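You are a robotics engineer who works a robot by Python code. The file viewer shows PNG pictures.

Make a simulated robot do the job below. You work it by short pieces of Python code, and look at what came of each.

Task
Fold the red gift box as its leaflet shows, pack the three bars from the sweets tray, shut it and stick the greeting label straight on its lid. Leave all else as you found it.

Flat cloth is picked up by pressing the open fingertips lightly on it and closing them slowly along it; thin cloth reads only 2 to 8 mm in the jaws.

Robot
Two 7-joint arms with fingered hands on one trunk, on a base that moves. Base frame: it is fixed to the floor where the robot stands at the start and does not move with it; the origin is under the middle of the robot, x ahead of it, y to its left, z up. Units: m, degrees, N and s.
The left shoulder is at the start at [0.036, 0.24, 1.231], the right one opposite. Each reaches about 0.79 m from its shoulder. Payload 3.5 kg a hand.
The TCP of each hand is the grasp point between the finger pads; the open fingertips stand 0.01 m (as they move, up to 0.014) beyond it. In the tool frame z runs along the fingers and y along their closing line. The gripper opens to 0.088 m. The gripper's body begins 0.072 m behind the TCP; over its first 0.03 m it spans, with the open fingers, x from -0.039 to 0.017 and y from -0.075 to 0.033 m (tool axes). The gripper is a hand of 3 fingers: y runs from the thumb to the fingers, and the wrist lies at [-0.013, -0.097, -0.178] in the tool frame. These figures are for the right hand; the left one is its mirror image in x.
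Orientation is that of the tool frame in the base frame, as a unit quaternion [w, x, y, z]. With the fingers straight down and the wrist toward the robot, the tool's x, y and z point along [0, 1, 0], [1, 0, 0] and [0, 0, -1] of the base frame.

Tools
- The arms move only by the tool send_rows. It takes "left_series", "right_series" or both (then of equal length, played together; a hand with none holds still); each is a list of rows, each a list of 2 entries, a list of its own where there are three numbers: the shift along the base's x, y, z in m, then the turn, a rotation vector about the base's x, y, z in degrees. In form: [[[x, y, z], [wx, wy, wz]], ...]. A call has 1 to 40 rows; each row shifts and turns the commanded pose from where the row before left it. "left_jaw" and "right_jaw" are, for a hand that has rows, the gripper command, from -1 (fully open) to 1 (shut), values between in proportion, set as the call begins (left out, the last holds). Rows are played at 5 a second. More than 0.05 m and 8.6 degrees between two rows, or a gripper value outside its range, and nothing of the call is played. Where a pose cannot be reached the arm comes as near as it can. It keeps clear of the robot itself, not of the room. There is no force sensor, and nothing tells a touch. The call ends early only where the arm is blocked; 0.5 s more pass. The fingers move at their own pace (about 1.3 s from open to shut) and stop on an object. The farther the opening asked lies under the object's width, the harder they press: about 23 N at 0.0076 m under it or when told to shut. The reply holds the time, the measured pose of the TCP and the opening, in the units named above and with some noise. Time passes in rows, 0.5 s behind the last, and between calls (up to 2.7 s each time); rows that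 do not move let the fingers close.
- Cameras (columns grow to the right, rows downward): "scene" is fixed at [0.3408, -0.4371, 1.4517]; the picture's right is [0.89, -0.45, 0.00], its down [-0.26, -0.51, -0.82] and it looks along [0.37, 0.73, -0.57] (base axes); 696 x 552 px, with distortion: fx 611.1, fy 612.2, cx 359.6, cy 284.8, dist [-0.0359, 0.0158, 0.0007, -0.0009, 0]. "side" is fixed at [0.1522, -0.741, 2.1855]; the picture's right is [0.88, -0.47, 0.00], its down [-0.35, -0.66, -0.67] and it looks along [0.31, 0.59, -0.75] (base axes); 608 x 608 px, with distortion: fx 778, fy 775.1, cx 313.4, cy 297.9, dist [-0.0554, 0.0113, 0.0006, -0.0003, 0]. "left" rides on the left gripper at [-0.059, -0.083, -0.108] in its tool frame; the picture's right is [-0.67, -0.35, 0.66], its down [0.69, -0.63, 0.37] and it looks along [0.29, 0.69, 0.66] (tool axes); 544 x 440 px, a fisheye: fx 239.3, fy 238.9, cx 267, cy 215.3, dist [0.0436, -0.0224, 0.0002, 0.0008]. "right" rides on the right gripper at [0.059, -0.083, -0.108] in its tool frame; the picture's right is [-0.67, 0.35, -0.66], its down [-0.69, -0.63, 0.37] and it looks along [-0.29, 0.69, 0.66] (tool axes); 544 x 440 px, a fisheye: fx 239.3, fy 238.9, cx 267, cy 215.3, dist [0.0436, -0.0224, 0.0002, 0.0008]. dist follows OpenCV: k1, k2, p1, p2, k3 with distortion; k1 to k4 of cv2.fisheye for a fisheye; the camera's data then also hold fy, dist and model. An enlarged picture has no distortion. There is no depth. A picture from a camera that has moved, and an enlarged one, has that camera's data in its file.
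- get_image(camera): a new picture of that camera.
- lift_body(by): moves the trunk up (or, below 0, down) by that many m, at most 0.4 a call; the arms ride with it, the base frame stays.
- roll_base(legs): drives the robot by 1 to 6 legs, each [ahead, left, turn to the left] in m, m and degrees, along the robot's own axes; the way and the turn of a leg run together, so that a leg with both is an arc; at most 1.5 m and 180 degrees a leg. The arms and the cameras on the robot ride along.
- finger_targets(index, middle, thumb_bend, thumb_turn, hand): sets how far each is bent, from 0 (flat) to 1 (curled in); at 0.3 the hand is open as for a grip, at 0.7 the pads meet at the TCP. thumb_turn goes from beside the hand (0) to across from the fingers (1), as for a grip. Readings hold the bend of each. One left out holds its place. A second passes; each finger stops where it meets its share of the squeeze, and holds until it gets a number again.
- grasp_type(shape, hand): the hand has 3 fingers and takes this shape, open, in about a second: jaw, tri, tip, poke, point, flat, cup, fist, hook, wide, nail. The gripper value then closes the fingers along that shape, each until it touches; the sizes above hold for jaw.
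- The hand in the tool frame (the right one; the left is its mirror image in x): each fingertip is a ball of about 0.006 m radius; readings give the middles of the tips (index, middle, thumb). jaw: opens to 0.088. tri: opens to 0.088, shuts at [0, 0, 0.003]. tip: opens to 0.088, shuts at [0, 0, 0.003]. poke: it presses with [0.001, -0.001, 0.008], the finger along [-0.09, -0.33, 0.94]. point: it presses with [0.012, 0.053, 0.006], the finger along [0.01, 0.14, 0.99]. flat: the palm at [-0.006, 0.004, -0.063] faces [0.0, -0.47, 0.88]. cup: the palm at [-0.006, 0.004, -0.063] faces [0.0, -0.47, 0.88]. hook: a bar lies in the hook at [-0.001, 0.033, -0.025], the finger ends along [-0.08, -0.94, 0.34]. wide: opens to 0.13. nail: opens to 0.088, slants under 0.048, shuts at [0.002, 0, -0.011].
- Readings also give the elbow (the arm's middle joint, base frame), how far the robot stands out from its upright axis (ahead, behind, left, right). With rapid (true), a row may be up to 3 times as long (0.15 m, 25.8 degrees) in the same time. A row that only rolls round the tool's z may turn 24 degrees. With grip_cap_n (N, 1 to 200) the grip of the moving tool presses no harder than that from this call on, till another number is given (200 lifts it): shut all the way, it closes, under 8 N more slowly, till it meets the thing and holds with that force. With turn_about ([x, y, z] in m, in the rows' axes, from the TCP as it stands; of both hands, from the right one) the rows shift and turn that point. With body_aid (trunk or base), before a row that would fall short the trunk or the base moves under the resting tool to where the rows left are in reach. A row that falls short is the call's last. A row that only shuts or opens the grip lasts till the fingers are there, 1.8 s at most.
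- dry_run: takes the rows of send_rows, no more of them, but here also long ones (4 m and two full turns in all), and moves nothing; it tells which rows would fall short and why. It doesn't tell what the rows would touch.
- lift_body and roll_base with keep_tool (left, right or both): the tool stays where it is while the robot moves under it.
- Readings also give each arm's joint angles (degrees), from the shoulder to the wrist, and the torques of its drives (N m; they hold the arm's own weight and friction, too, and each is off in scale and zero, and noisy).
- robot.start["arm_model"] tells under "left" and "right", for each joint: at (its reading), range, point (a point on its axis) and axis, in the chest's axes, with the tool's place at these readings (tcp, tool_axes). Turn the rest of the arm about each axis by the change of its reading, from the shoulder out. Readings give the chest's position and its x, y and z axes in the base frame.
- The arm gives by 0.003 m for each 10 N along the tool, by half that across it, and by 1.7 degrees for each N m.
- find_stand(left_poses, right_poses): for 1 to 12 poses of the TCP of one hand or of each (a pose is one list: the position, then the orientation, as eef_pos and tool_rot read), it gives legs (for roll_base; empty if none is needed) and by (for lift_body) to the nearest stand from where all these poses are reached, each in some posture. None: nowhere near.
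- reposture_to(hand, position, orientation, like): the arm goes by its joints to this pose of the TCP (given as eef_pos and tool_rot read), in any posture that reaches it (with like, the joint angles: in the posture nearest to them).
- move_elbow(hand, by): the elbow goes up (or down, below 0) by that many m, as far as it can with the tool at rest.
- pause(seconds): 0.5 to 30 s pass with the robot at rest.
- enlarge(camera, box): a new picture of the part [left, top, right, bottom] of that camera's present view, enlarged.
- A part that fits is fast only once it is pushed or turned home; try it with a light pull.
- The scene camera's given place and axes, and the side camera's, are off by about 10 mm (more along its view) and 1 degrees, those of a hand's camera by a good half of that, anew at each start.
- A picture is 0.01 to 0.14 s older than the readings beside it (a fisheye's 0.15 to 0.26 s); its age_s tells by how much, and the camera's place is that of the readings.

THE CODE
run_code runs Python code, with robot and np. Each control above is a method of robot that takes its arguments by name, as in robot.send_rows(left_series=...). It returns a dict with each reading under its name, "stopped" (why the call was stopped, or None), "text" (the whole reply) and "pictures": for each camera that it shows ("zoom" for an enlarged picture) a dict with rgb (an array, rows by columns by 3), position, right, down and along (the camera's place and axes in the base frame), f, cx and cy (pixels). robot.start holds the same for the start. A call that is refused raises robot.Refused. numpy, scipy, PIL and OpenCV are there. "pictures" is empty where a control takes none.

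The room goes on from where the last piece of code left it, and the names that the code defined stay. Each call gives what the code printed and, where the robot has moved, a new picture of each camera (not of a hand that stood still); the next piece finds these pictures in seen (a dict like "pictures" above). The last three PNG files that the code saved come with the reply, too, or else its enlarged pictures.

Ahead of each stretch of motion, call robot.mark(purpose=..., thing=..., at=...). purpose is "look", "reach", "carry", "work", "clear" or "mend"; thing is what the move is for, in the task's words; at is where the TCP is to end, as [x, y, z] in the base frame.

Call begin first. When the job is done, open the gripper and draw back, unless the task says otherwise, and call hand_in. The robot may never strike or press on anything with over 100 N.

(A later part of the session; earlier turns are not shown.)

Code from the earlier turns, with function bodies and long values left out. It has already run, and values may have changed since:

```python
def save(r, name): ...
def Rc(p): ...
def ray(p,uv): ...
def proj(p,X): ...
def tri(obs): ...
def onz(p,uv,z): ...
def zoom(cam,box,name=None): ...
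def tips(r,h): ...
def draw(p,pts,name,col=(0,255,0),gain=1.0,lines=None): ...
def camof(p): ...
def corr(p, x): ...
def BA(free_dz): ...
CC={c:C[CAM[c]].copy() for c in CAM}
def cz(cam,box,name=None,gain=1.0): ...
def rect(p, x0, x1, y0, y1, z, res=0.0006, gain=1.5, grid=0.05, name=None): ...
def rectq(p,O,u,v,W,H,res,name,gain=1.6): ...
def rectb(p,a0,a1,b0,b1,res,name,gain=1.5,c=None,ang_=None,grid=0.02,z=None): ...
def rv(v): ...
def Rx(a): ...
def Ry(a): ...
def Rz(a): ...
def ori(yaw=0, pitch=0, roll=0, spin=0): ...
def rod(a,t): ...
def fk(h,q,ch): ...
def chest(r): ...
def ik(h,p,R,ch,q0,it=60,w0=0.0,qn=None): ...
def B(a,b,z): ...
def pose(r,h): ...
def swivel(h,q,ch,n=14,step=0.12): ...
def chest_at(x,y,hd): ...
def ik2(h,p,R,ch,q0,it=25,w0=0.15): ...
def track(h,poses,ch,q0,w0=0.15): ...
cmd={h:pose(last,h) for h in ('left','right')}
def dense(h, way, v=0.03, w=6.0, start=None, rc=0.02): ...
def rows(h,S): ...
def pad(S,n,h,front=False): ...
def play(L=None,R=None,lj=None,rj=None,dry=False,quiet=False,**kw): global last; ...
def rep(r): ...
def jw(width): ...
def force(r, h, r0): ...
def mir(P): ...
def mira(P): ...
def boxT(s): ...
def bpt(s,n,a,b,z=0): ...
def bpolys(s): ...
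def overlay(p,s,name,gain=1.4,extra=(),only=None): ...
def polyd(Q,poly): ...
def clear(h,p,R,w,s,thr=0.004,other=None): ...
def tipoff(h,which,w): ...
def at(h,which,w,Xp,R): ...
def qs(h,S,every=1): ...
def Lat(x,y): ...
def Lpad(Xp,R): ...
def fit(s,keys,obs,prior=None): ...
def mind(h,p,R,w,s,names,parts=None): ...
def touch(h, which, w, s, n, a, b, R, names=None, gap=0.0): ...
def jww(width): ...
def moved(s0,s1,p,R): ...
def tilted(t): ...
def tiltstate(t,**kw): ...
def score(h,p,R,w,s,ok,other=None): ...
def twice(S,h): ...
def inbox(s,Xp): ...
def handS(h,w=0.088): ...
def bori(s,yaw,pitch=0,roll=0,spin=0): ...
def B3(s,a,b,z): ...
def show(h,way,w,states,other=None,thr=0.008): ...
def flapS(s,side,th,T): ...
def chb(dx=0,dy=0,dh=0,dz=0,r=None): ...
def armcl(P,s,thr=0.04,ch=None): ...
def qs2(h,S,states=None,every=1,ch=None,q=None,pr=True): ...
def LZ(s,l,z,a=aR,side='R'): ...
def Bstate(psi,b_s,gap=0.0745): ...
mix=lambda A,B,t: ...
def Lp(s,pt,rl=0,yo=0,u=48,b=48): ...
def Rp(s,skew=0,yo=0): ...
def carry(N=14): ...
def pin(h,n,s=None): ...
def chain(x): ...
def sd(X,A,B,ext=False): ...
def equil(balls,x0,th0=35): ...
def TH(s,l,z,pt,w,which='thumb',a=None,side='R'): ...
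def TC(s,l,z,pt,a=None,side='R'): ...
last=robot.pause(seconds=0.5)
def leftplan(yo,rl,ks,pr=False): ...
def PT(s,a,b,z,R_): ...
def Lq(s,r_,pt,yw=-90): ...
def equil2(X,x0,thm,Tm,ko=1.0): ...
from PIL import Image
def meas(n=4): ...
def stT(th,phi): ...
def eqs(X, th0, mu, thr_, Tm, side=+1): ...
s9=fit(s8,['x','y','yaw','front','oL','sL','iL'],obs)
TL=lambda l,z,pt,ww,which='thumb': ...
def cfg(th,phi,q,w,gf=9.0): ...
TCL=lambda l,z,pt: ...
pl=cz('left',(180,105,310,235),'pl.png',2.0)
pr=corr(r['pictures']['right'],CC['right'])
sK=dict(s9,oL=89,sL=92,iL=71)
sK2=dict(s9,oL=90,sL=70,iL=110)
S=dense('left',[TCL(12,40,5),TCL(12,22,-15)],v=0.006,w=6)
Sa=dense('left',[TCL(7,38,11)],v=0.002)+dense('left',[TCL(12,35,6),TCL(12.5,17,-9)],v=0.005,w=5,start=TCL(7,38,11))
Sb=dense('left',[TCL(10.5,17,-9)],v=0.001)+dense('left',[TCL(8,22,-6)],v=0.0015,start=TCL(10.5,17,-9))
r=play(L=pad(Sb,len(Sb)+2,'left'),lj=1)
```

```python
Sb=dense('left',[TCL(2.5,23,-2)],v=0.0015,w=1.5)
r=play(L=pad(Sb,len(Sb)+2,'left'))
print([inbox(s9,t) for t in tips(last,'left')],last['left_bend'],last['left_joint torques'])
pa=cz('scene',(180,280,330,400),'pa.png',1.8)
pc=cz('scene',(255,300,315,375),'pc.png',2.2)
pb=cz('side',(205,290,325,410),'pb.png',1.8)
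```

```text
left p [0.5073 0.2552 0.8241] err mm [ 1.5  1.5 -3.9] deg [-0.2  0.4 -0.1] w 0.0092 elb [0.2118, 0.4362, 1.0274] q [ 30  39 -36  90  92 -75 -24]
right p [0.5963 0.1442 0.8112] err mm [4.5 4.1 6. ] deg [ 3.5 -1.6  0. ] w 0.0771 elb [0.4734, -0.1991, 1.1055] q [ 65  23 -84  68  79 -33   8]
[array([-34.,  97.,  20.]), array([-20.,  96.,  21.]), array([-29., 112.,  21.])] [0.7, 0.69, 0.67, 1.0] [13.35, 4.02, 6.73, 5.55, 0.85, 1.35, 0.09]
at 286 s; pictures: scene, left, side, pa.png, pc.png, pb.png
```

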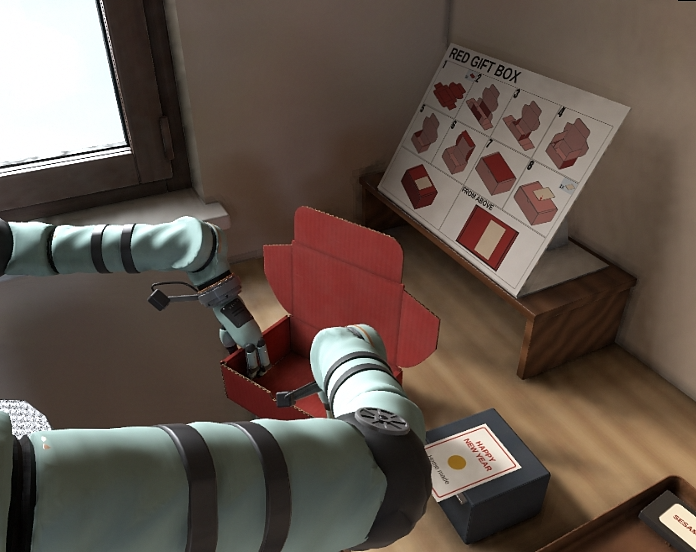

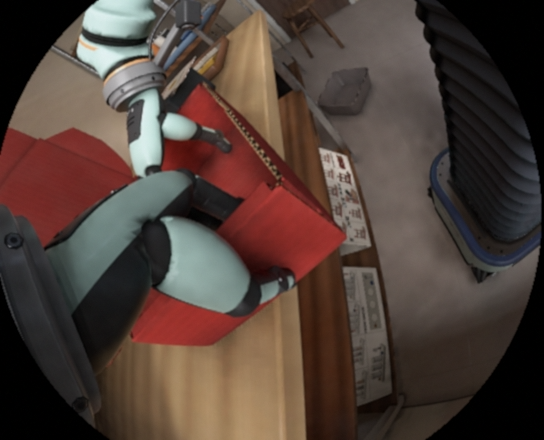

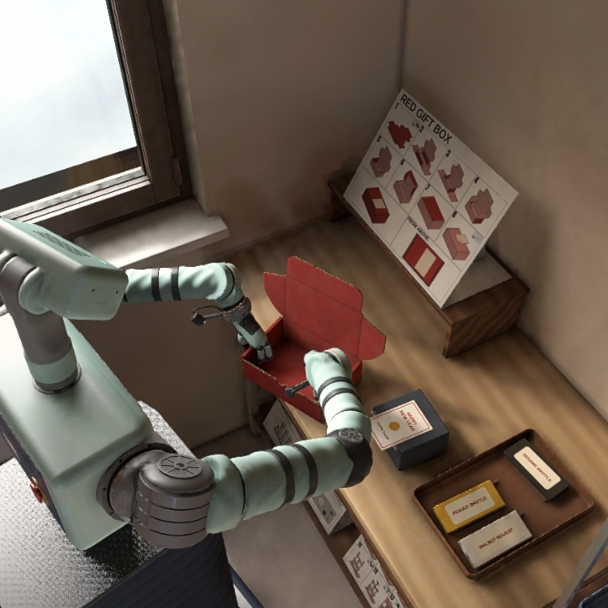

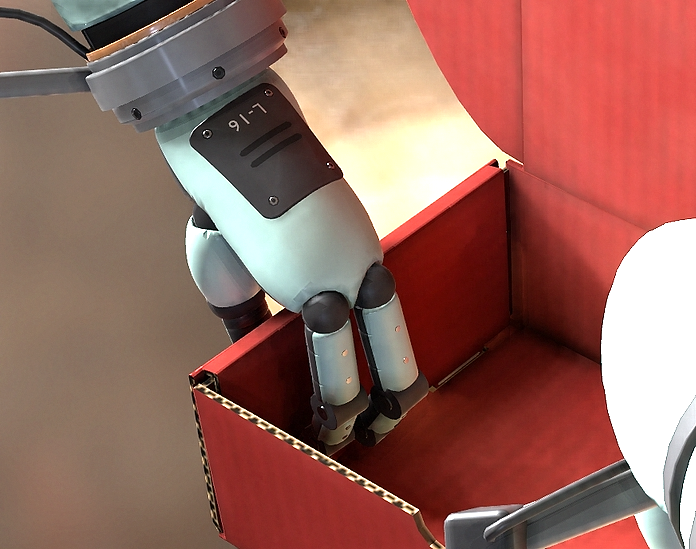

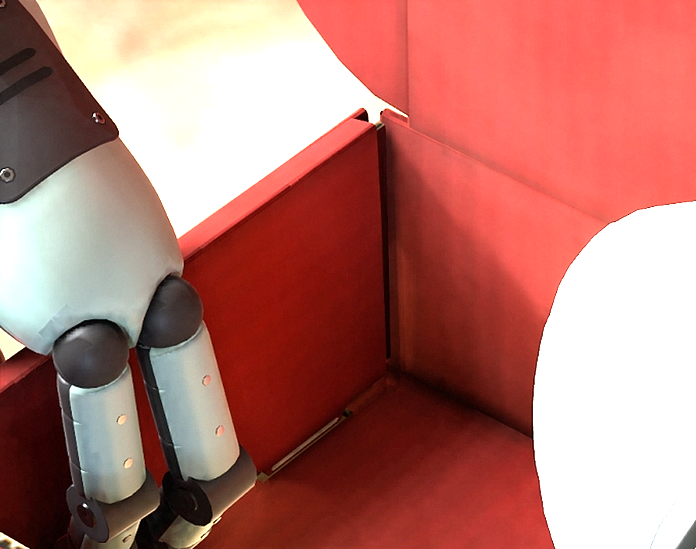

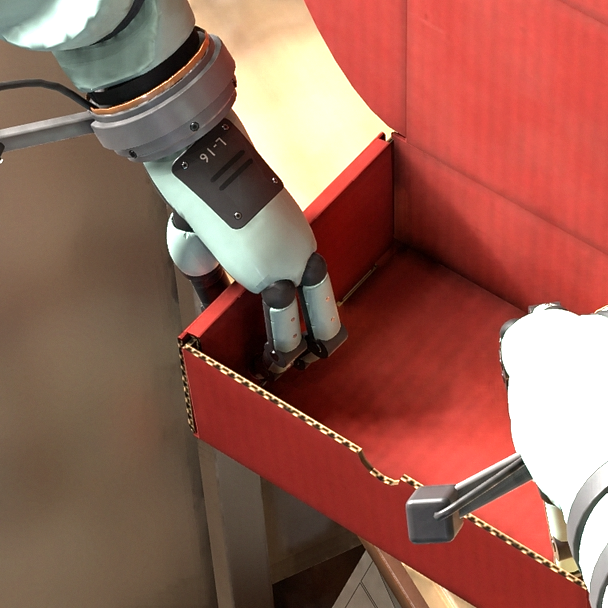

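```python
Sb=dense('left',[TCL(2.5,16.5,-7)],v=0.002,w=1.7)
r=play(L=pad(Sb,len(Sb)+1,'left'))
print([inbox(s9,t) for t in tips(last,'left')],last['left_bend'],last['left_joint torques'])
pc=cz('scene',(255,300,315,375),'pc.png',2.2)
pe=cz('side',(255,310,305,365),'pe.png',2.2)
pd=cz('right',(150,80,310,180),'pd.png',2.5)
```

```text
left p [0.5076 0.2539 0.8227] err mm [1.7 0.4 1.2] deg [0.1 0.  0. ] w 0.0097 elb [0.2183, 0.4357, 1.0312] q [ 33  39 -39  90  89 -78 -18]
right p [0.5958 0.144  0.8111] err mm [4.  3.9 5.9] deg [ 3.4 -1.5  0.1] w 0.0771 elb [0.4761, -0.1969, 1.1074] q [ 65  23 -84  67  80 -33   8]
[array([-35.,  96.,  18.]), array([-19.,  96.,  20.]), array([-29., 112.,  19.])] [0.7, 0.7, 0.67, 1.0] [9.72, 1.85, 3.29, 3.09, 0.34, 0.66, 0.01]
at 290 s; pictures: scene, left, side, pc.png, pe.png, pd.png
```

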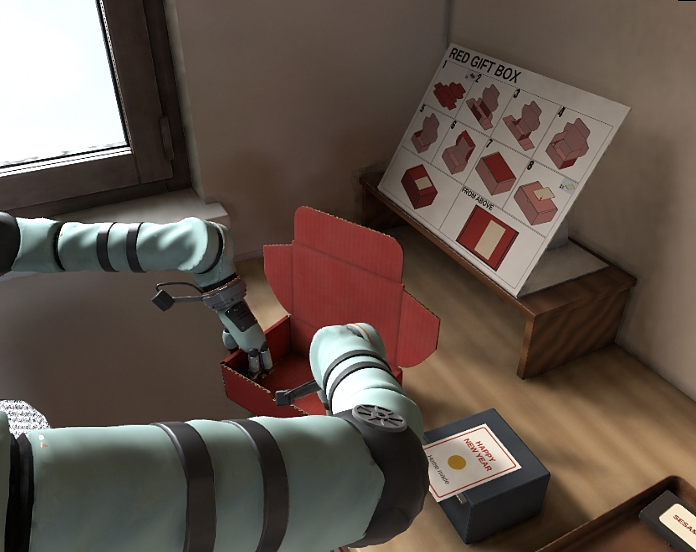

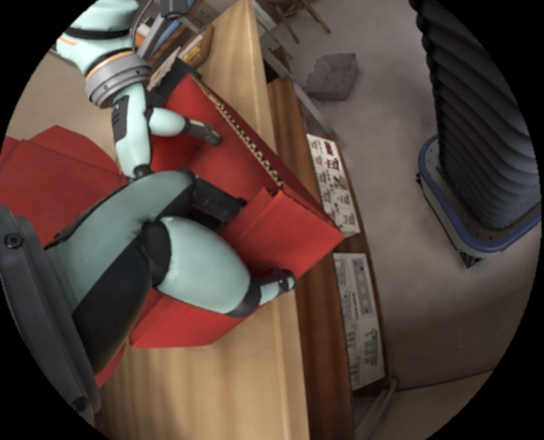

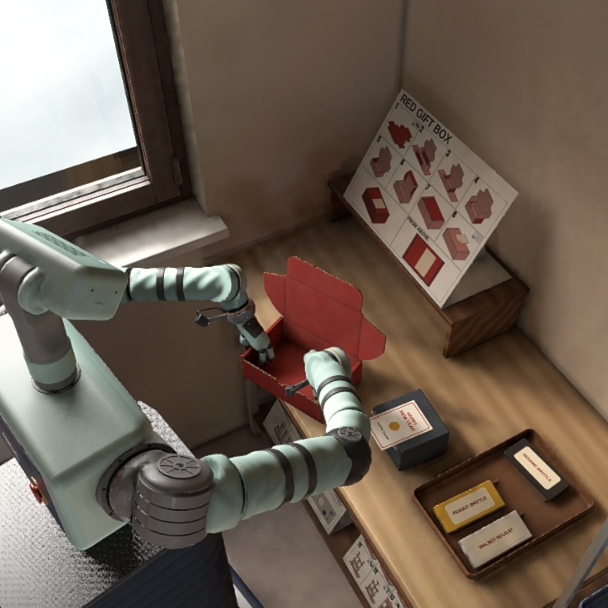

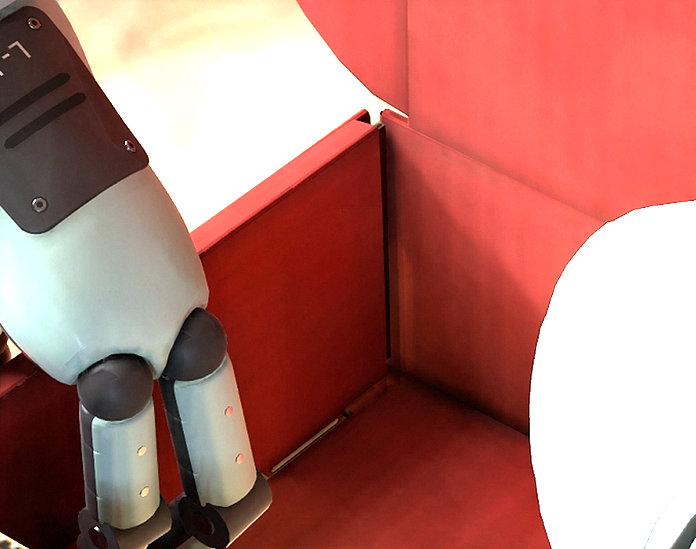

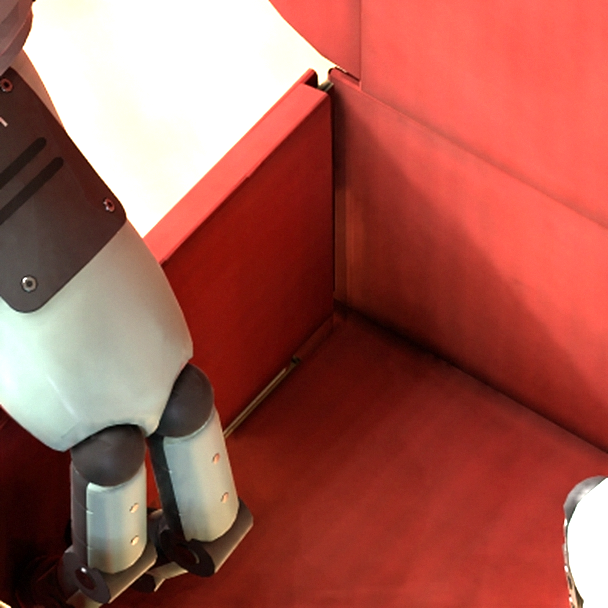

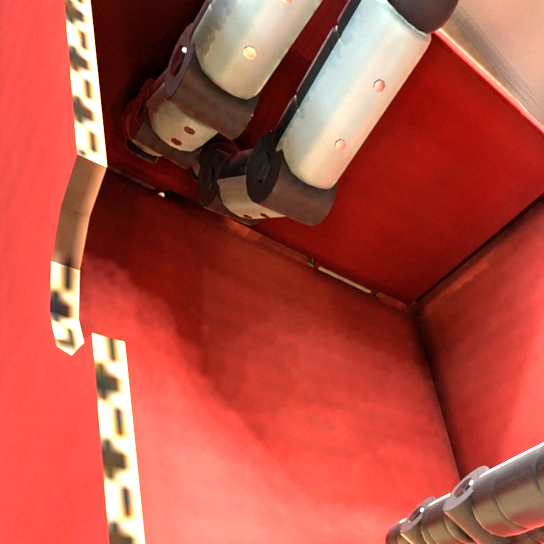

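```python
Sb=dense('left',[TCL(4,17,-5)],v=0.001,w=1)
r=play(L=pad(Sb,4,'left'),lj=jw(0.013))
print([inbox(s9,t) for t in tips(last,'left')],last['left_bend'],last['left_joint torques'])
pc=cz('scene',(255,300,315,375),'pc.png',2.2)
pe=cz('side',(255,310,305,365),'pe.png',2.2)
pd=cz('right',(150,80,310,180),'pd.png',2.5)
```

```text
left p [0.507  0.2519 0.8229] err mm [ 0.5 -0.3  0.9] deg [0.1 0.3 0. ] w 0.014 elb [0.2182, 0.4378, 1.0284] q [ 32  39 -38  90  90 -77 -20]
right p [0.5961 0.1441 0.8109] err mm [4.3 4.  5.7] deg [ 3.4 -1.5  0.1] w 0.0769 elb [0.4761, -0.1969, 1.1074] q [ 65  23 -84  67  80 -33   8]
[array([-36.,  93.,  19.]), array([-21.,  92.,  20.]), array([-31., 114.,  20.])] [0.68, 0.69, 0.65, 1.0] [9.3, 3.45, 4.1, 3.28, 0.29, 0.45, 0.02]
at 295 s; pictures: scene, left, side, pc.png, pe.png, pd.png
```

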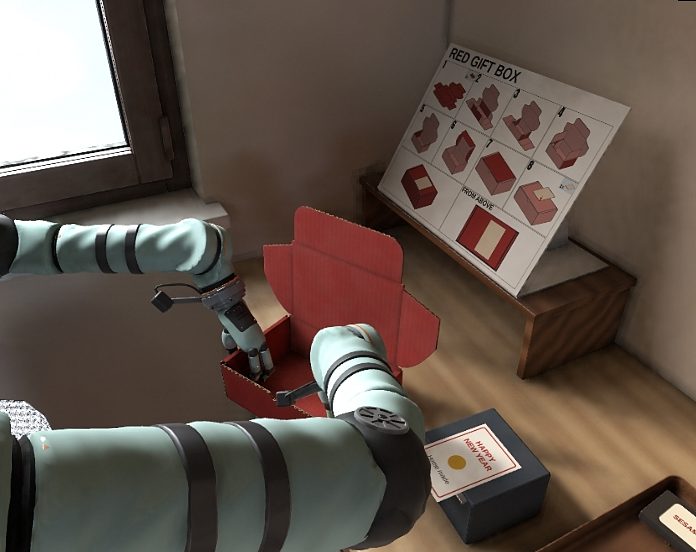

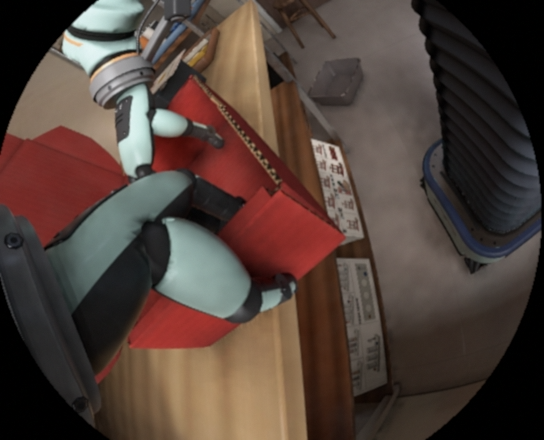

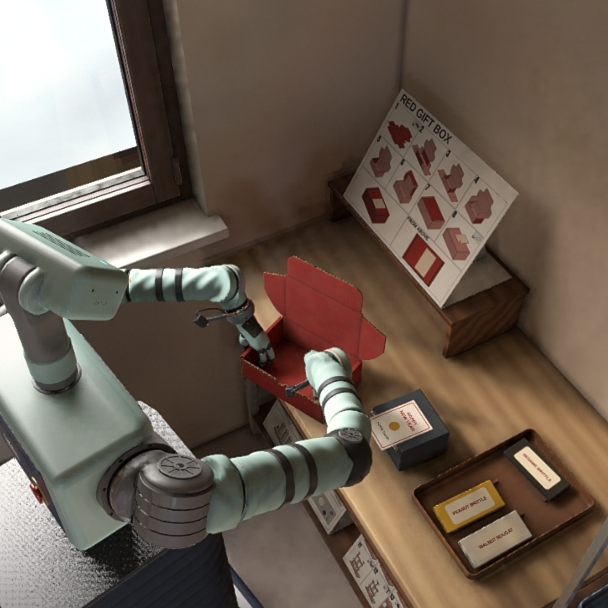

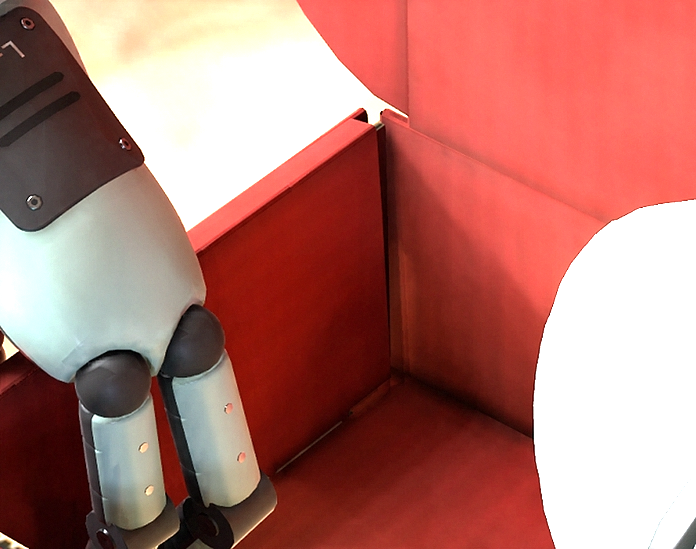

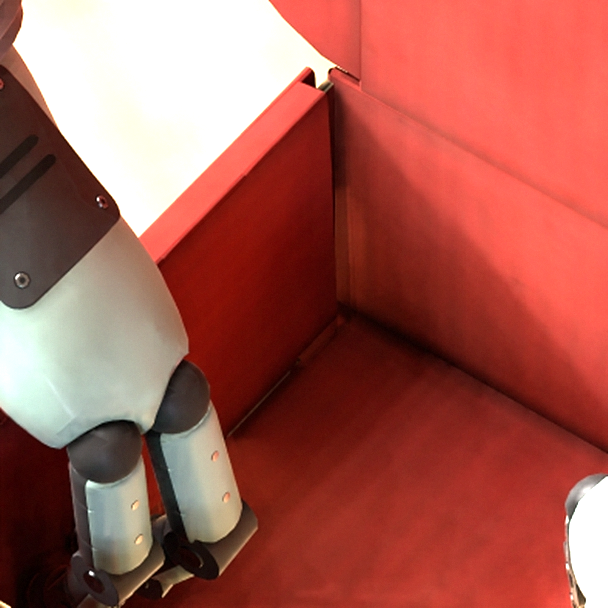

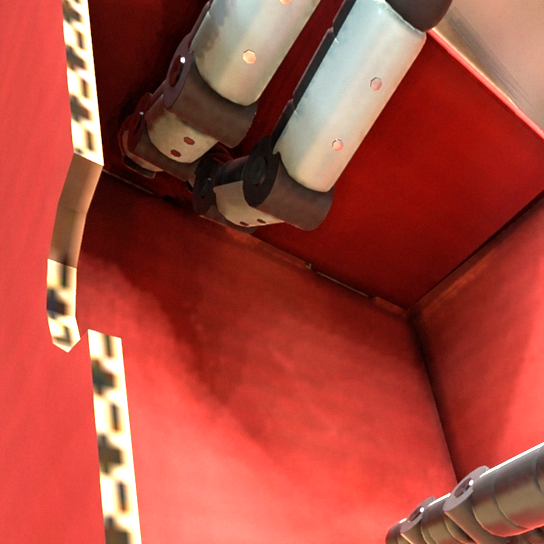

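```python
pc=cz('scene',(270,345,296,371),'pc.png',3.0)
pd=cz('right',(228,118,282,150),'pd.png',3.5)
pe=cz('right',(205,315,345,410),'pe.png',1.6)
```

```text
at 297 s; pictures: pc.png, pd.png, pe.png
```

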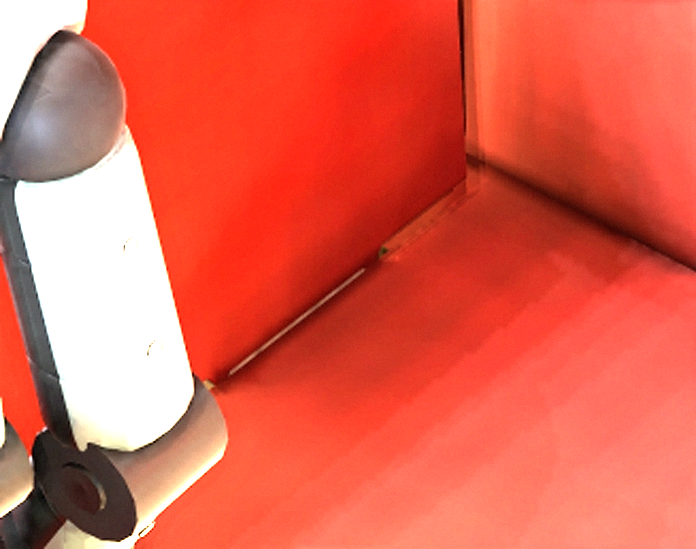

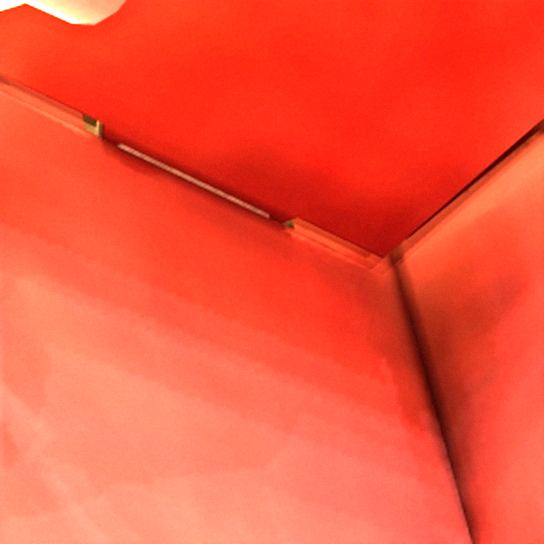

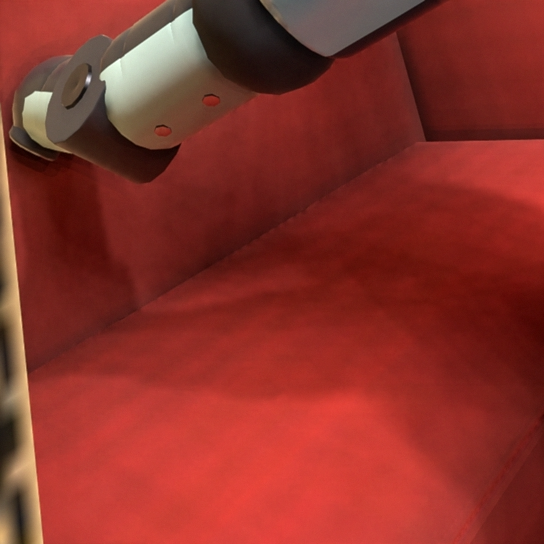

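```python
print(last['stands out'],last['robot x, y, heading'],last['trunk travel left (down, up)'])
q1=cz('side',(410,465,540,585),'q1.png',1.5)
q2=cz('side',(485,420,600,535),'q2.png',1.8)
q3=cz('scene',(570,460,696,552),'q3.png',2.0)
```

```text
[0.549, 0.265, 0.476, 0.346] [0.1084, 0.0114, 12.1] [-0.307, 0.148]
at 300 s; pictures: q1.png, q2.png, q3.png
```

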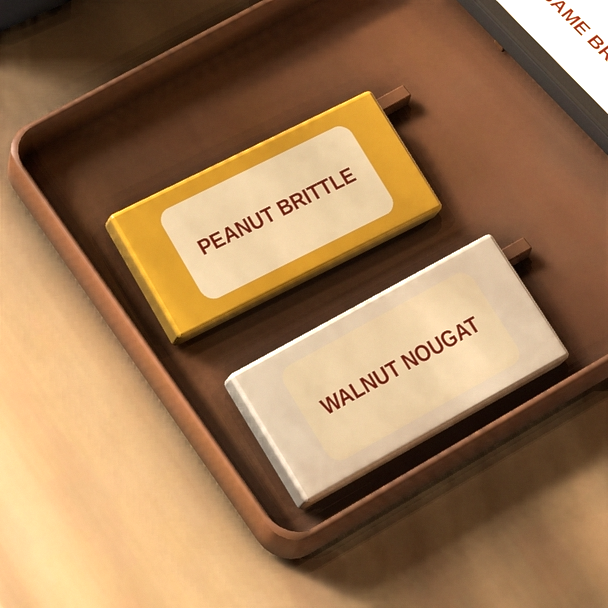

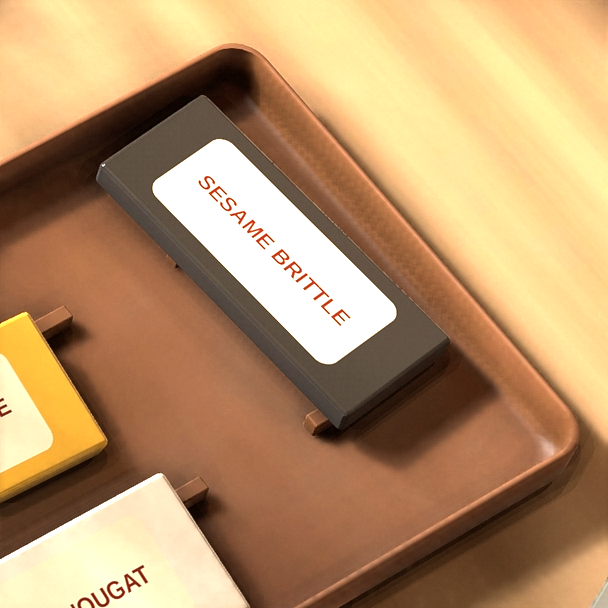

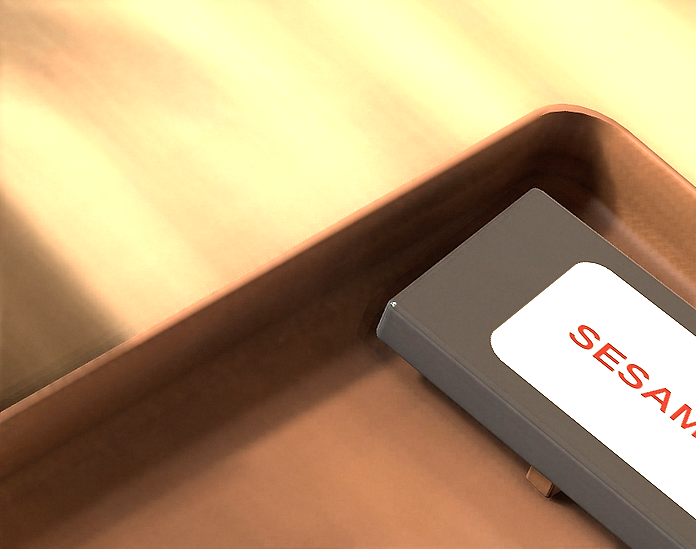

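```python
for a_,b_ in [((103,164),(393,302)),((204,95),(537,187)),((97,179),(377,333)),((218,139),(583,262)),((152,190),(491,338)),((235,43),(562,104))]:
    print(tri([(q2,a_),(q3,b_)]))
for zt in [0.826,0.832]:
    print('z',zt)
    for n,p,c in [('yellow',q1,[(109,214),(371,91),(441,205),(181,334)]),('white',q1,[(228,374),(489,234),(569,349),(308,497)]),('dark',q2,[(103,164),(204,95),(449,339),(344,416)])]:
        X=np.array([onz(p,u,zt) for u in c]); E=np.roll(X,-1,0)-X
        print(n,np.round(X.mean(0),4),np.round(np.linalg.norm(E,axis=1),4),np.round(np.degrees(np.arctan2(E[:,1],E[:,0])),1))
    print('rim',[np.round(onz(q1,u,zt),3) for u in [(10,150),(285,552),(400,497),(600,382)]])
```

```text
(array([ 0.8488, -0.1935,  0.8254]), [0.0002, 0.0002])
(array([ 0.9025, -0.1868,  0.8248]), [0.0003, 0.0003])
(array([ 0.8488, -0.1931,  0.8136]), [0.0002, 0.0002])
(array([ 0.8947, -0.2054,  0.8253]), [0.0002, 0.0002])
(array([ 0.856 , -0.2125,  0.8306]), [0.0011, 0.0011])
(array([ 0.9299, -0.172 ,  0.8215]), [0.0004, 0.0004])
z 0.826
yellow [ 0.719  -0.2579  0.826 ] [0.1283 0.0561 0.126  0.0572] [ -2.1 -95.8 178.5  86.6]
white [ 0.7241 -0.3349  0.826 ] [0.1284 0.0547 0.1274 0.0559] [  -0.1  -92.4 -179.5   88.7]
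dark [ 0.8823 -0.2541  0.826 ] [0.0537 0.1275 0.0548 0.1274] [   6.8  -83.3 -173.3   96.2]
rim [array([ 0.637, -0.184,  0.826]), array([ 0.639, -0.377,  0.826]), array([ 0.691, -0.38 ,  0.826]), array([ 0.789, -0.379,  0.826])]
z 0.832
yellow [ 0.7165 -0.26    0.832 ] [0.1278 0.0558 0.1254 0.0569] [ -2.1 -95.8 178.5  86.6]
white [ 0.7215 -0.3367  0.832 ] [0.1279 0.0545 0.1268 0.0557] [  -0.1  -92.4 -179.5   88.7]
dark [ 0.8791 -0.2563  0.832 ] [0.0534 0.127  0.0546 0.1269] [   6.8  -83.3 -173.3   96.2]
rim [array([ 0.635, -0.186,  0.832]), array([ 0.637, -0.378,  0.832]), array([ 0.689, -0.381,  0.832]), array([ 0.786, -0.38 ,  0.832])]
at 300 s; pictures: none, as the robot has not moved
```

```python
print(robot.start['stands out'], robot.start['left_eef_pos'],robot.start['left_elbow'])
BAR={'yellow':(np.array([0.7194,-0.2575]),88.2),'white':(np.array([0.7245,-0.3345]),90.2),'dark':(np.array([0.8827,-0.2538]),6.8)}
def qt(R): return [float(x) for x in np.roll(R.as_quat(),1)]
q0=np.radians(last['right_joint angles'])
for dx,dy,dh,dz in [(0,0,0,0),(0.06,0,0,0),(0.06,-0.03,0,0),(0.0,0,0,-0.12)]:
    ch=chb(dx,dy,dh,dz); print('base',dx,dy,dh,dz)
    for n,(c,yw) in BAR.items():
        for pt,rl in ([(0,0),(0,-12),(0,-20)] if n!='dark' else [(0,0),(5,0)]):
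            R_=ori(yw,pt,rl); 
            q,ep,er,P=ik2(h:='right',np.array([*c,0.822]),R_,ch,q0,it=60,w0=0.1)
            print(' ',n,pt,rl,np.round(R_.apply([0,0,1]),2),'err %.3f %.0f'%(ep,er),np.round(np.degrees(q)).astype(int),'wr-sh %.3f'%np.linalg.norm(P[5]-P[1]))
    q,ep,er,P=ik2('right',np.array([0.628,0.145,0.812]),ori(12),ch,q0,it=60,w0=0.1); print('  place err %.3f'%ep,np.round(np.degrees(q)).astype(int),'wr-sh %.3f'%np.linalg.norm(P[5]-P[1]))
```

```text
[0.529, 0.23, 0.505, 0.308] [0.465, 0.315, 1.0297] [0.1635, 0.4279, 1.0303]
base 0 0 0 0
  yellow 0 0 [ 0.  0. -1.] err 0.003 1 [ 56  35 -11  11 104 -94 -80] wr-sh 0.590
  yellow 0 -12 [ 0.21 -0.01 -0.98] err 0.000 0 [ 40  44 -24  44 115 -79 -77] wr-sh 0.565
  yellow 0 -20 [ 0.34 -0.01 -0.94] err 0.000 0 [ 34  47 -25  55 113 -67 -81] wr-sh 0.547
  white 0 0 [ 0.  0. -1.] err 0.022 6 [ 53  53 -66  30 154 -80 -87] wr-sh 0.582
  white 0 -12 [ 0.21  0.   -0.98] err 0.003 1 [ 52  41  -7  11 107 -91 -98] wr-sh 0.590
  white 0 -20 [ 0.34  0.   -0.94] err 0.000 0 [ 38  45 -12  35 115 -83 -95] wr-sh 0.577
  dark 0 0 [ 0.  0. -1.] err 0.050 8 [ 65  46 -90  40  77 -22  43] wr-sh 0.571
  dark 5 0 [ 0.09  0.01 -1.  ] err 0.034 5 [ 63  39 -83  27  91 -19  20] wr-sh 0.584
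  place err 0.000 [ 49   3 -50  61  27 -79  83] wr-sh 0.534
base 0.06 0 0 0
  yellow 0 0 [ 0.  0. -1.] err 0.000 0 [ 35  50 -31  56 123 -85 -63] wr-sh 0.546
  yellow 0 -12 [ 0.21 -0.01 -0.98] err 0.000 0 [ 28  56 -32  70 118 -67 -70] wr-sh 0.515
  yellow 0 -20 [ 0.34 -0.01 -0.94] err 0.000 0 [ 23  58 -32  76 114 -55 -76] wr-sh 0.497
  white 0 0 [ 0.  0. -1.] err 0.000 0 [  38   48  -18   36  122 -101  -73] wr-sh 0.576
  white 0 -12 [ 0.21  0.   -0.98] err 0.000 0 [ 27  54 -21  55 124 -82 -81] wr-sh 0.547
  white 0 -20 [ 0.34  0.   -0.94] err 0.000 0 [ 21  56 -19  63 122 -71 -88] wr-sh 0.531
  dark 0 0 [ 0.  0. -1.] err 0.000 0 [ 53  35 -35  28  68 -42  11] wr-sh 0.583
  dark 5 0 [ 0.09  0.01 -1.  ] err 0.000 0 [ 49  39 -40  38  64 -37  19] wr-sh 0.574
  place err 0.000 [ 41   4 -52  76  26 -90  90] wr-sh 0.499
base 0.06 -0.03 0 0
  yellow 0 0 [ 0.  0. -1.] err 0.000 0 [ 36  49 -33  59 121 -81 -59] wr-sh 0.539
  yellow 0 -12 [ 0.21 -0.01 -0.98] err 0.000 0 [ 29  55 -35  72 115 -64 -66] wr-sh 0.508
  yellow 0 -20 [ 0.34 -0.01 -0.94] err 0.000 0 [ 26  58 -36  79 110 -52 -71] wr-sh 0.490
  white 0 0 [ 0.  0. -1.] err 0.000 0 [ 37  48 -22  44 123 -96 -69] wr-sh 0.566
  white 0 -12 [ 0.21  0.   -0.98] err 0.000 0 [ 28  55 -26  60 123 -76 -78] wr-sh 0.536
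  white 0 -20 [ 0.34  0.   -0.94] err 0.000 0 [ 22  56 -23  68 119 -67 -84] wr-sh 0.519
  dark 0 0 [ 0.  0. -1.] err 0.000 0 [ 53  34 -37  31  64 -43  19] wr-sh 0.581
  dark 5 0 [ 0.09  0.01 -1.  ] err 0.000 0 [ 49  37 -40  40  58 -38  26] wr-sh 0.572
  place err 0.000 [ 44  -1 -52  68  24 -87  90] wr-sh 0.519
base 0.0 0 0 -0.12
  yellow 0 0 [ 0.  0. -1.] err 0.000 0 [  50   51  -25   48  127 -104  -50] wr-sh 0.561
  yellow 0 -12 [ 0.21 -0.01 -0.98] err 0.000 0 [ 42  59 -30  65 124 -83 -59] wr-sh 0.526
  yellow 0 -20 [ 0.34 -0.01 -0.94] err 0.000 0 [ 37  62 -28  73 119 -72 -63] wr-sh 0.506
  white 0 0 [ 0.  0. -1.] err 0.000 0 [  63   47  -11   13  114 -117  -69] wr-sh 0.590
  white 0 -12 [ 0.21  0.   -0.98] err 0.000 0 [ 43  58 -21  49 128 -97 -68] wr-sh 0.559
  white 0 -20 [ 0.34  0.   -0.94] err 0.000 0 [ 36  60 -18  59 126 -86 -74] wr-sh 0.539
  dark 0 0 [ 0.  0. -1.] err 0.009 2 [ 69  39 -46  21  82 -50  10] wr-sh 0.588
  dark 5 0 [ 0.09  0.01 -1.  ] err 0.000 0 [ 69  34 -28  13  70 -47   0] wr-sh 0.590
  place err 0.000 [  59   13  -53   79   50 -100   95] wr-sh 0.489
at 300 s; pictures: none, as the robot has not moved
```

```python
pl=cz('left',(320,100,544,330),'pl.png',2.0)
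im=Image.open('pl.png'); print(im.size)
for z in [0.0,0.15,0.25]:
    print(z,[np.round(onz(pl,uv,z)[:2],3) for uv in [(255,150),(270,110),(300,280),(360,380),(450,350)]])
```

```text
(544, 544)
0.0 [array([ 1.364, -3.401]), array([ 0.858, -4.582]), array([ 0.832, -0.115]), array([0.598, 0.519]), array([0.233, 0.382])]
0.15 [array([ 1.214, -2.81 ]), array([ 0.79 , -3.801]), array([ 0.768, -0.051]), array([0.572, 0.481]), array([0.265, 0.366])]
0.25 [array([ 1.114, -2.416]), array([ 0.744, -3.281]), array([ 0.725, -0.009]), array([0.554, 0.456]), array([0.286, 0.355])]
at 302 s; pictures: pl.png
```

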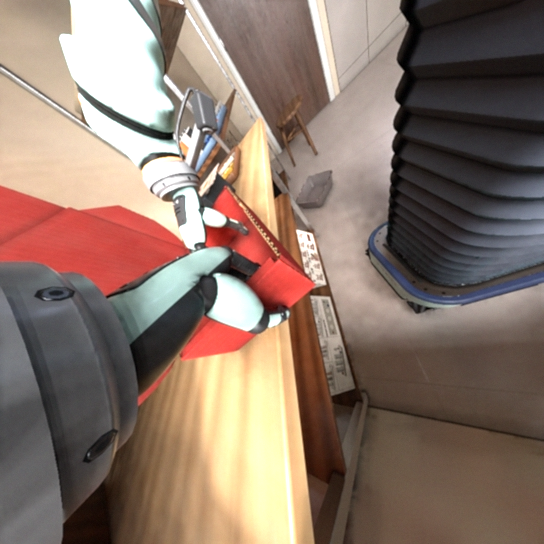

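```python
for z in [0.0,0.1,0.2,0.3]:
    print(z,'base',[np.round(onz(pl,uv,z)[:2],3) for uv in [(367,252),(372,232),(408,300),(418,311),(450,305)]],'shelf',[np.round(onz(pl,uv,z)[:2],3) for uv in [(328,285),(345,340),(358,390)]])
sF=dict(flapS(flapS(s9,'L',90,180),'R',90,180),x=0.628,y=0.145,yaw=13.0,eFL=90,eBL=90)
sN=dict(flapS(flapS(s9,'L',90,180),'R',90,180),eFL=90,eBL=90)
pR,RR=pose(last,'right')
wR=[(pR+[0,0,0.105],RR),(np.array([0.60,0.0,0.945]),ori(78)),(np.array([0.649,-0.2575,0.92]),ori(88.2))]
SR=dense('right',wR,v=0.035,w=6,start=(pR,RR))
for p,R_ in SR: print(np.round(p,3),clear('right',p,R_,0.077,sN,0.02))
qs2('right',SR,sN,every=2)
print(cmd['left'][0],moved(sN,sF,*cmd['left'])[0])
```

```text
0.0 base [array([ 0.342, -0.163]), array([ 0.272, -0.291]), array([0.275, 0.165]), array([0.262, 0.221]), array([0.156, 0.211])] shelf [array([ 0.628, -0.014]), array([0.617, 0.335]), array([0.621, 0.561])]
0.1 base [array([ 0.351, -0.115]), array([ 0.289, -0.229]), array([0.292, 0.177]), array([0.28 , 0.228]), array([0.186, 0.218])] shelf [array([0.607, 0.018]), array([0.597, 0.329]), array([0.601, 0.531])]
0.2 base [array([ 0.361, -0.068]), array([ 0.306, -0.168]), array([0.308, 0.19 ]), array([0.298, 0.234]), array([0.215, 0.226])] shelf [array([0.586, 0.05 ]), array([0.577, 0.324]), array([0.58 , 0.502])]
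0.3 base [array([ 0.371, -0.02 ]), array([ 0.323, -0.107]), array([0.325, 0.203]), array([0.316, 0.241]), array([0.245, 0.234])] shelf [array([0.565, 0.081]), array([0.557, 0.318]), array([0.56 , 0.472])]
[0.596 0.144 0.845] {}
[0.596 0.144 0.88 ] {}
[0.596 0.144 0.914] {}
[0.597 0.112 0.922] {}
[0.598 0.079 0.929] {}
[0.599 0.045 0.936] {}
[0.6   0.011 0.943] {}
[ 0.604 -0.022  0.943] {}
[ 0.611 -0.056  0.94 ] {}
[ 0.617 -0.09   0.936] {}
[ 0.623 -0.123  0.933] {}
[ 0.63  -0.157  0.93 ] {}
[ 0.636 -0.19   0.927] {}
[ 0.643 -0.224  0.923] {}
[ 0.649 -0.258  0.92 ] {}
1 [0.596 0.144 0.88 ] [ 66  28 -75  77  79 -46  15] err 0.000 elb [ 0.48 -0.22  1.12] wr [0.58 0.04 1.05] {}
3 [0.597 0.112 0.922] [ 65  35 -68  87  83 -54  16] err 0.000 elb [ 0.48 -0.25  1.13] wr [0.58 0.01 1.1 ] {}
5 [0.599 0.045 0.936] [ 60  45 -63  95  91 -58   8] err 0.000 elb [ 0.47 -0.31  1.14] wr [ 0.59 -0.05  1.11] {}
7 [ 0.604 -0.022  0.943] [ 55  54 -57  98 100 -61  -3] err 0.000 elb [ 0.45 -0.36  1.14] wr [ 0.6  -0.12  1.12] {}
9 [ 0.617 -0.09   0.936] [ 48  60 -50  96 110 -64 -18] err 0.000 elb [ 0.42 -0.4   1.14] wr [ 0.62 -0.19  1.11] {}
11 [ 0.63  -0.157  0.93 ] [ 41  63 -42  90 119 -71 -32] err 0.000 elb [ 0.4  -0.42  1.14] wr [ 0.63 -0.25  1.11] {}
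13 [ 0.643 -0.224  0.923] [ 37  64 -35  81 127 -81 -43] err 0.000 elb [ 0.39 -0.43  1.13] wr [ 0.65 -0.32  1.1 ] {}
14 [ 0.649 -0.258  0.92 ] [ 35  63 -32  75 131 -87 -48] err 0.000 elb [ 0.38 -0.43  1.13] wr [ 0.66 -0.35  1.1 ] {}
[0.5065 0.2522 0.822 ] [0.5747 0.2381 0.822 ]
at 302 s; pictures: none, as the robot has not moved
```

```python
cmd['right']=(pR-np.array([0,0,0.0055]),RR)
SR=dense('right',wR,v=0.035,w=6)
n=len(SR)
# box path in straight steps, the pinch following it
SLm=[cmd['left']]*4
for t in np.linspace(0,1,n-4+1)[1:]:
    tt=3*t*t-2*t**3
    st=dict(sN,**{k:sN[k]+(sF[k]-sN[k])*tt for k in ['x','y','yaw']})
    SLm.append(moved(sN,st,*cmd['left']))
robot.mark(purpose='carry',thing='red gift box (onto the table)',at=[float(x) for x in SLm[-1][0]])
r=play(L=SLm,R=SR,lj=1,rj=jw(0.074))
print([inbox(sF,t) for t in tips(last,'left')])
pa=cz('scene',(215,190,470,440),'pa.png',1.4)
pb=cz('side',(235,245,415,425),'pb.png',1.4)
```

```text
left p [0.5748 0.2377 0.8205] err mm [ 0.1 -0.4 -1.5] deg [-0.1  0.4 -0.3] w 0.0044 elb [0.2924, 0.3902, 1.0457] q [ 45  29 -40  66 100 -84 -40]
right p [ 0.6475 -0.2587  0.9135] err mm [-1.5 -1.2 -6.5] deg [-1.7  0.6  0.1] w 0.0766 elb [0.4009, -0.4417, 1.1966] q [ 51  74 -64  78 144 -68 -60]
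[array([-37.,  97.,  14.]), array([-23.,  96.,  14.]), array([-32., 112.,  17.])]
at 307 s; pictures: scene, right, left, side, pa.png, pb.png
```

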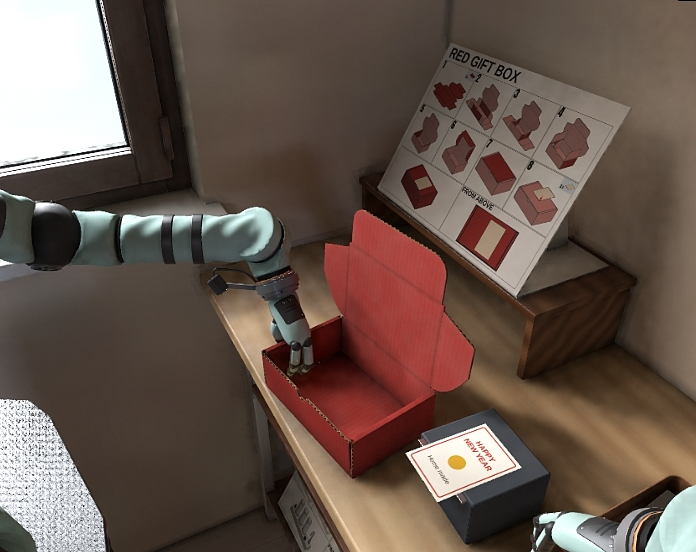

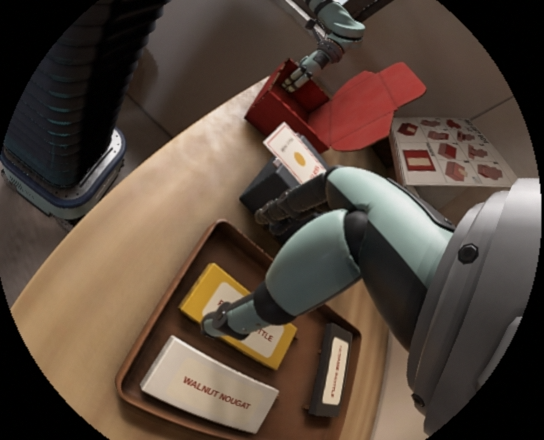

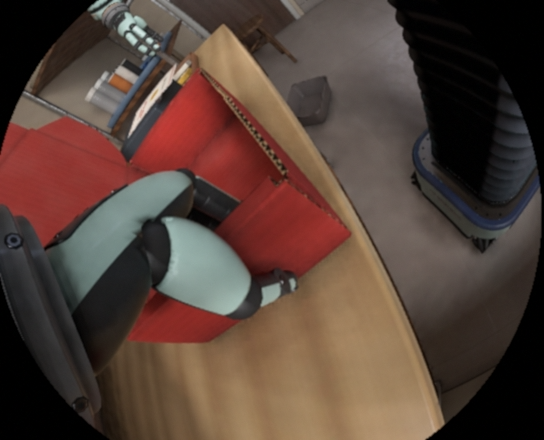

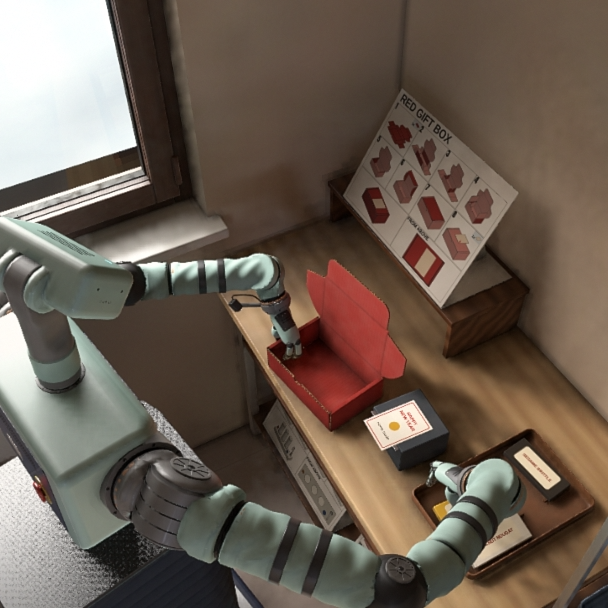

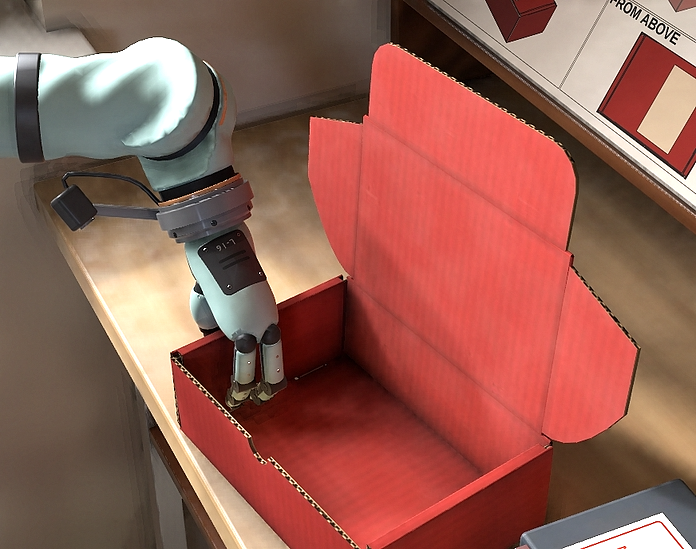

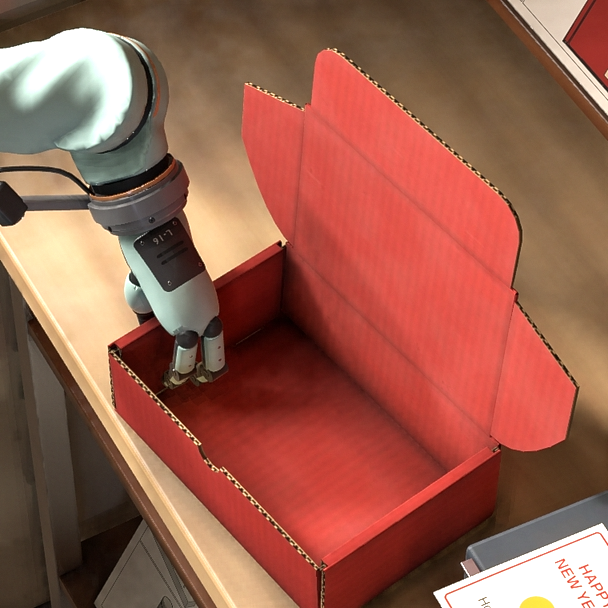

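```python
robot.mark(purpose='reach',thing='peanut brittle bar',at=[0.7175,-0.2587,0.9135])
hd=np.radians(last['robot x, y, heading'][2])
r=robot.roll_base(legs=[[float(0.07*np.cos(hd)),float(-0.07*np.sin(hd)),0.0]],keep_tool='left'); last=r
print(r['stopped'],r['robot x, y, heading'])
rep(r)
cmd['right']=pose(last,'right'); 
pa=cz('scene',(240,195,490,490),'pa.png',1.4)
pb=cz('side',(245,250,425,440),'pb.png',1.4)
pr=cz('right',(110,230,330,440),'pr.png',1.4)
```

```text
None [0.1783, 0.0074, 12.0]
left p [0.5725 0.2376 0.8211] err mm [-2.2 -0.5 -0.9] deg [ 0.   0.3 -0.5] w 0.0052 elb [0.3034, 0.4291, 1.0339] q [ 34  37 -40  88  98 -82 -32]
right p [ 0.7166 -0.2603  0.9133] err mm [67.6 -2.8 -6.7] deg [-1.7  0.5 -0. ] w 0.0766 elb [0.4689, -0.4441, 1.1959] q [ 51  74 -64  78 144 -68 -60]
at 309 s; pictures: scene, right, side, pa.png, pb.png, pr.png
```

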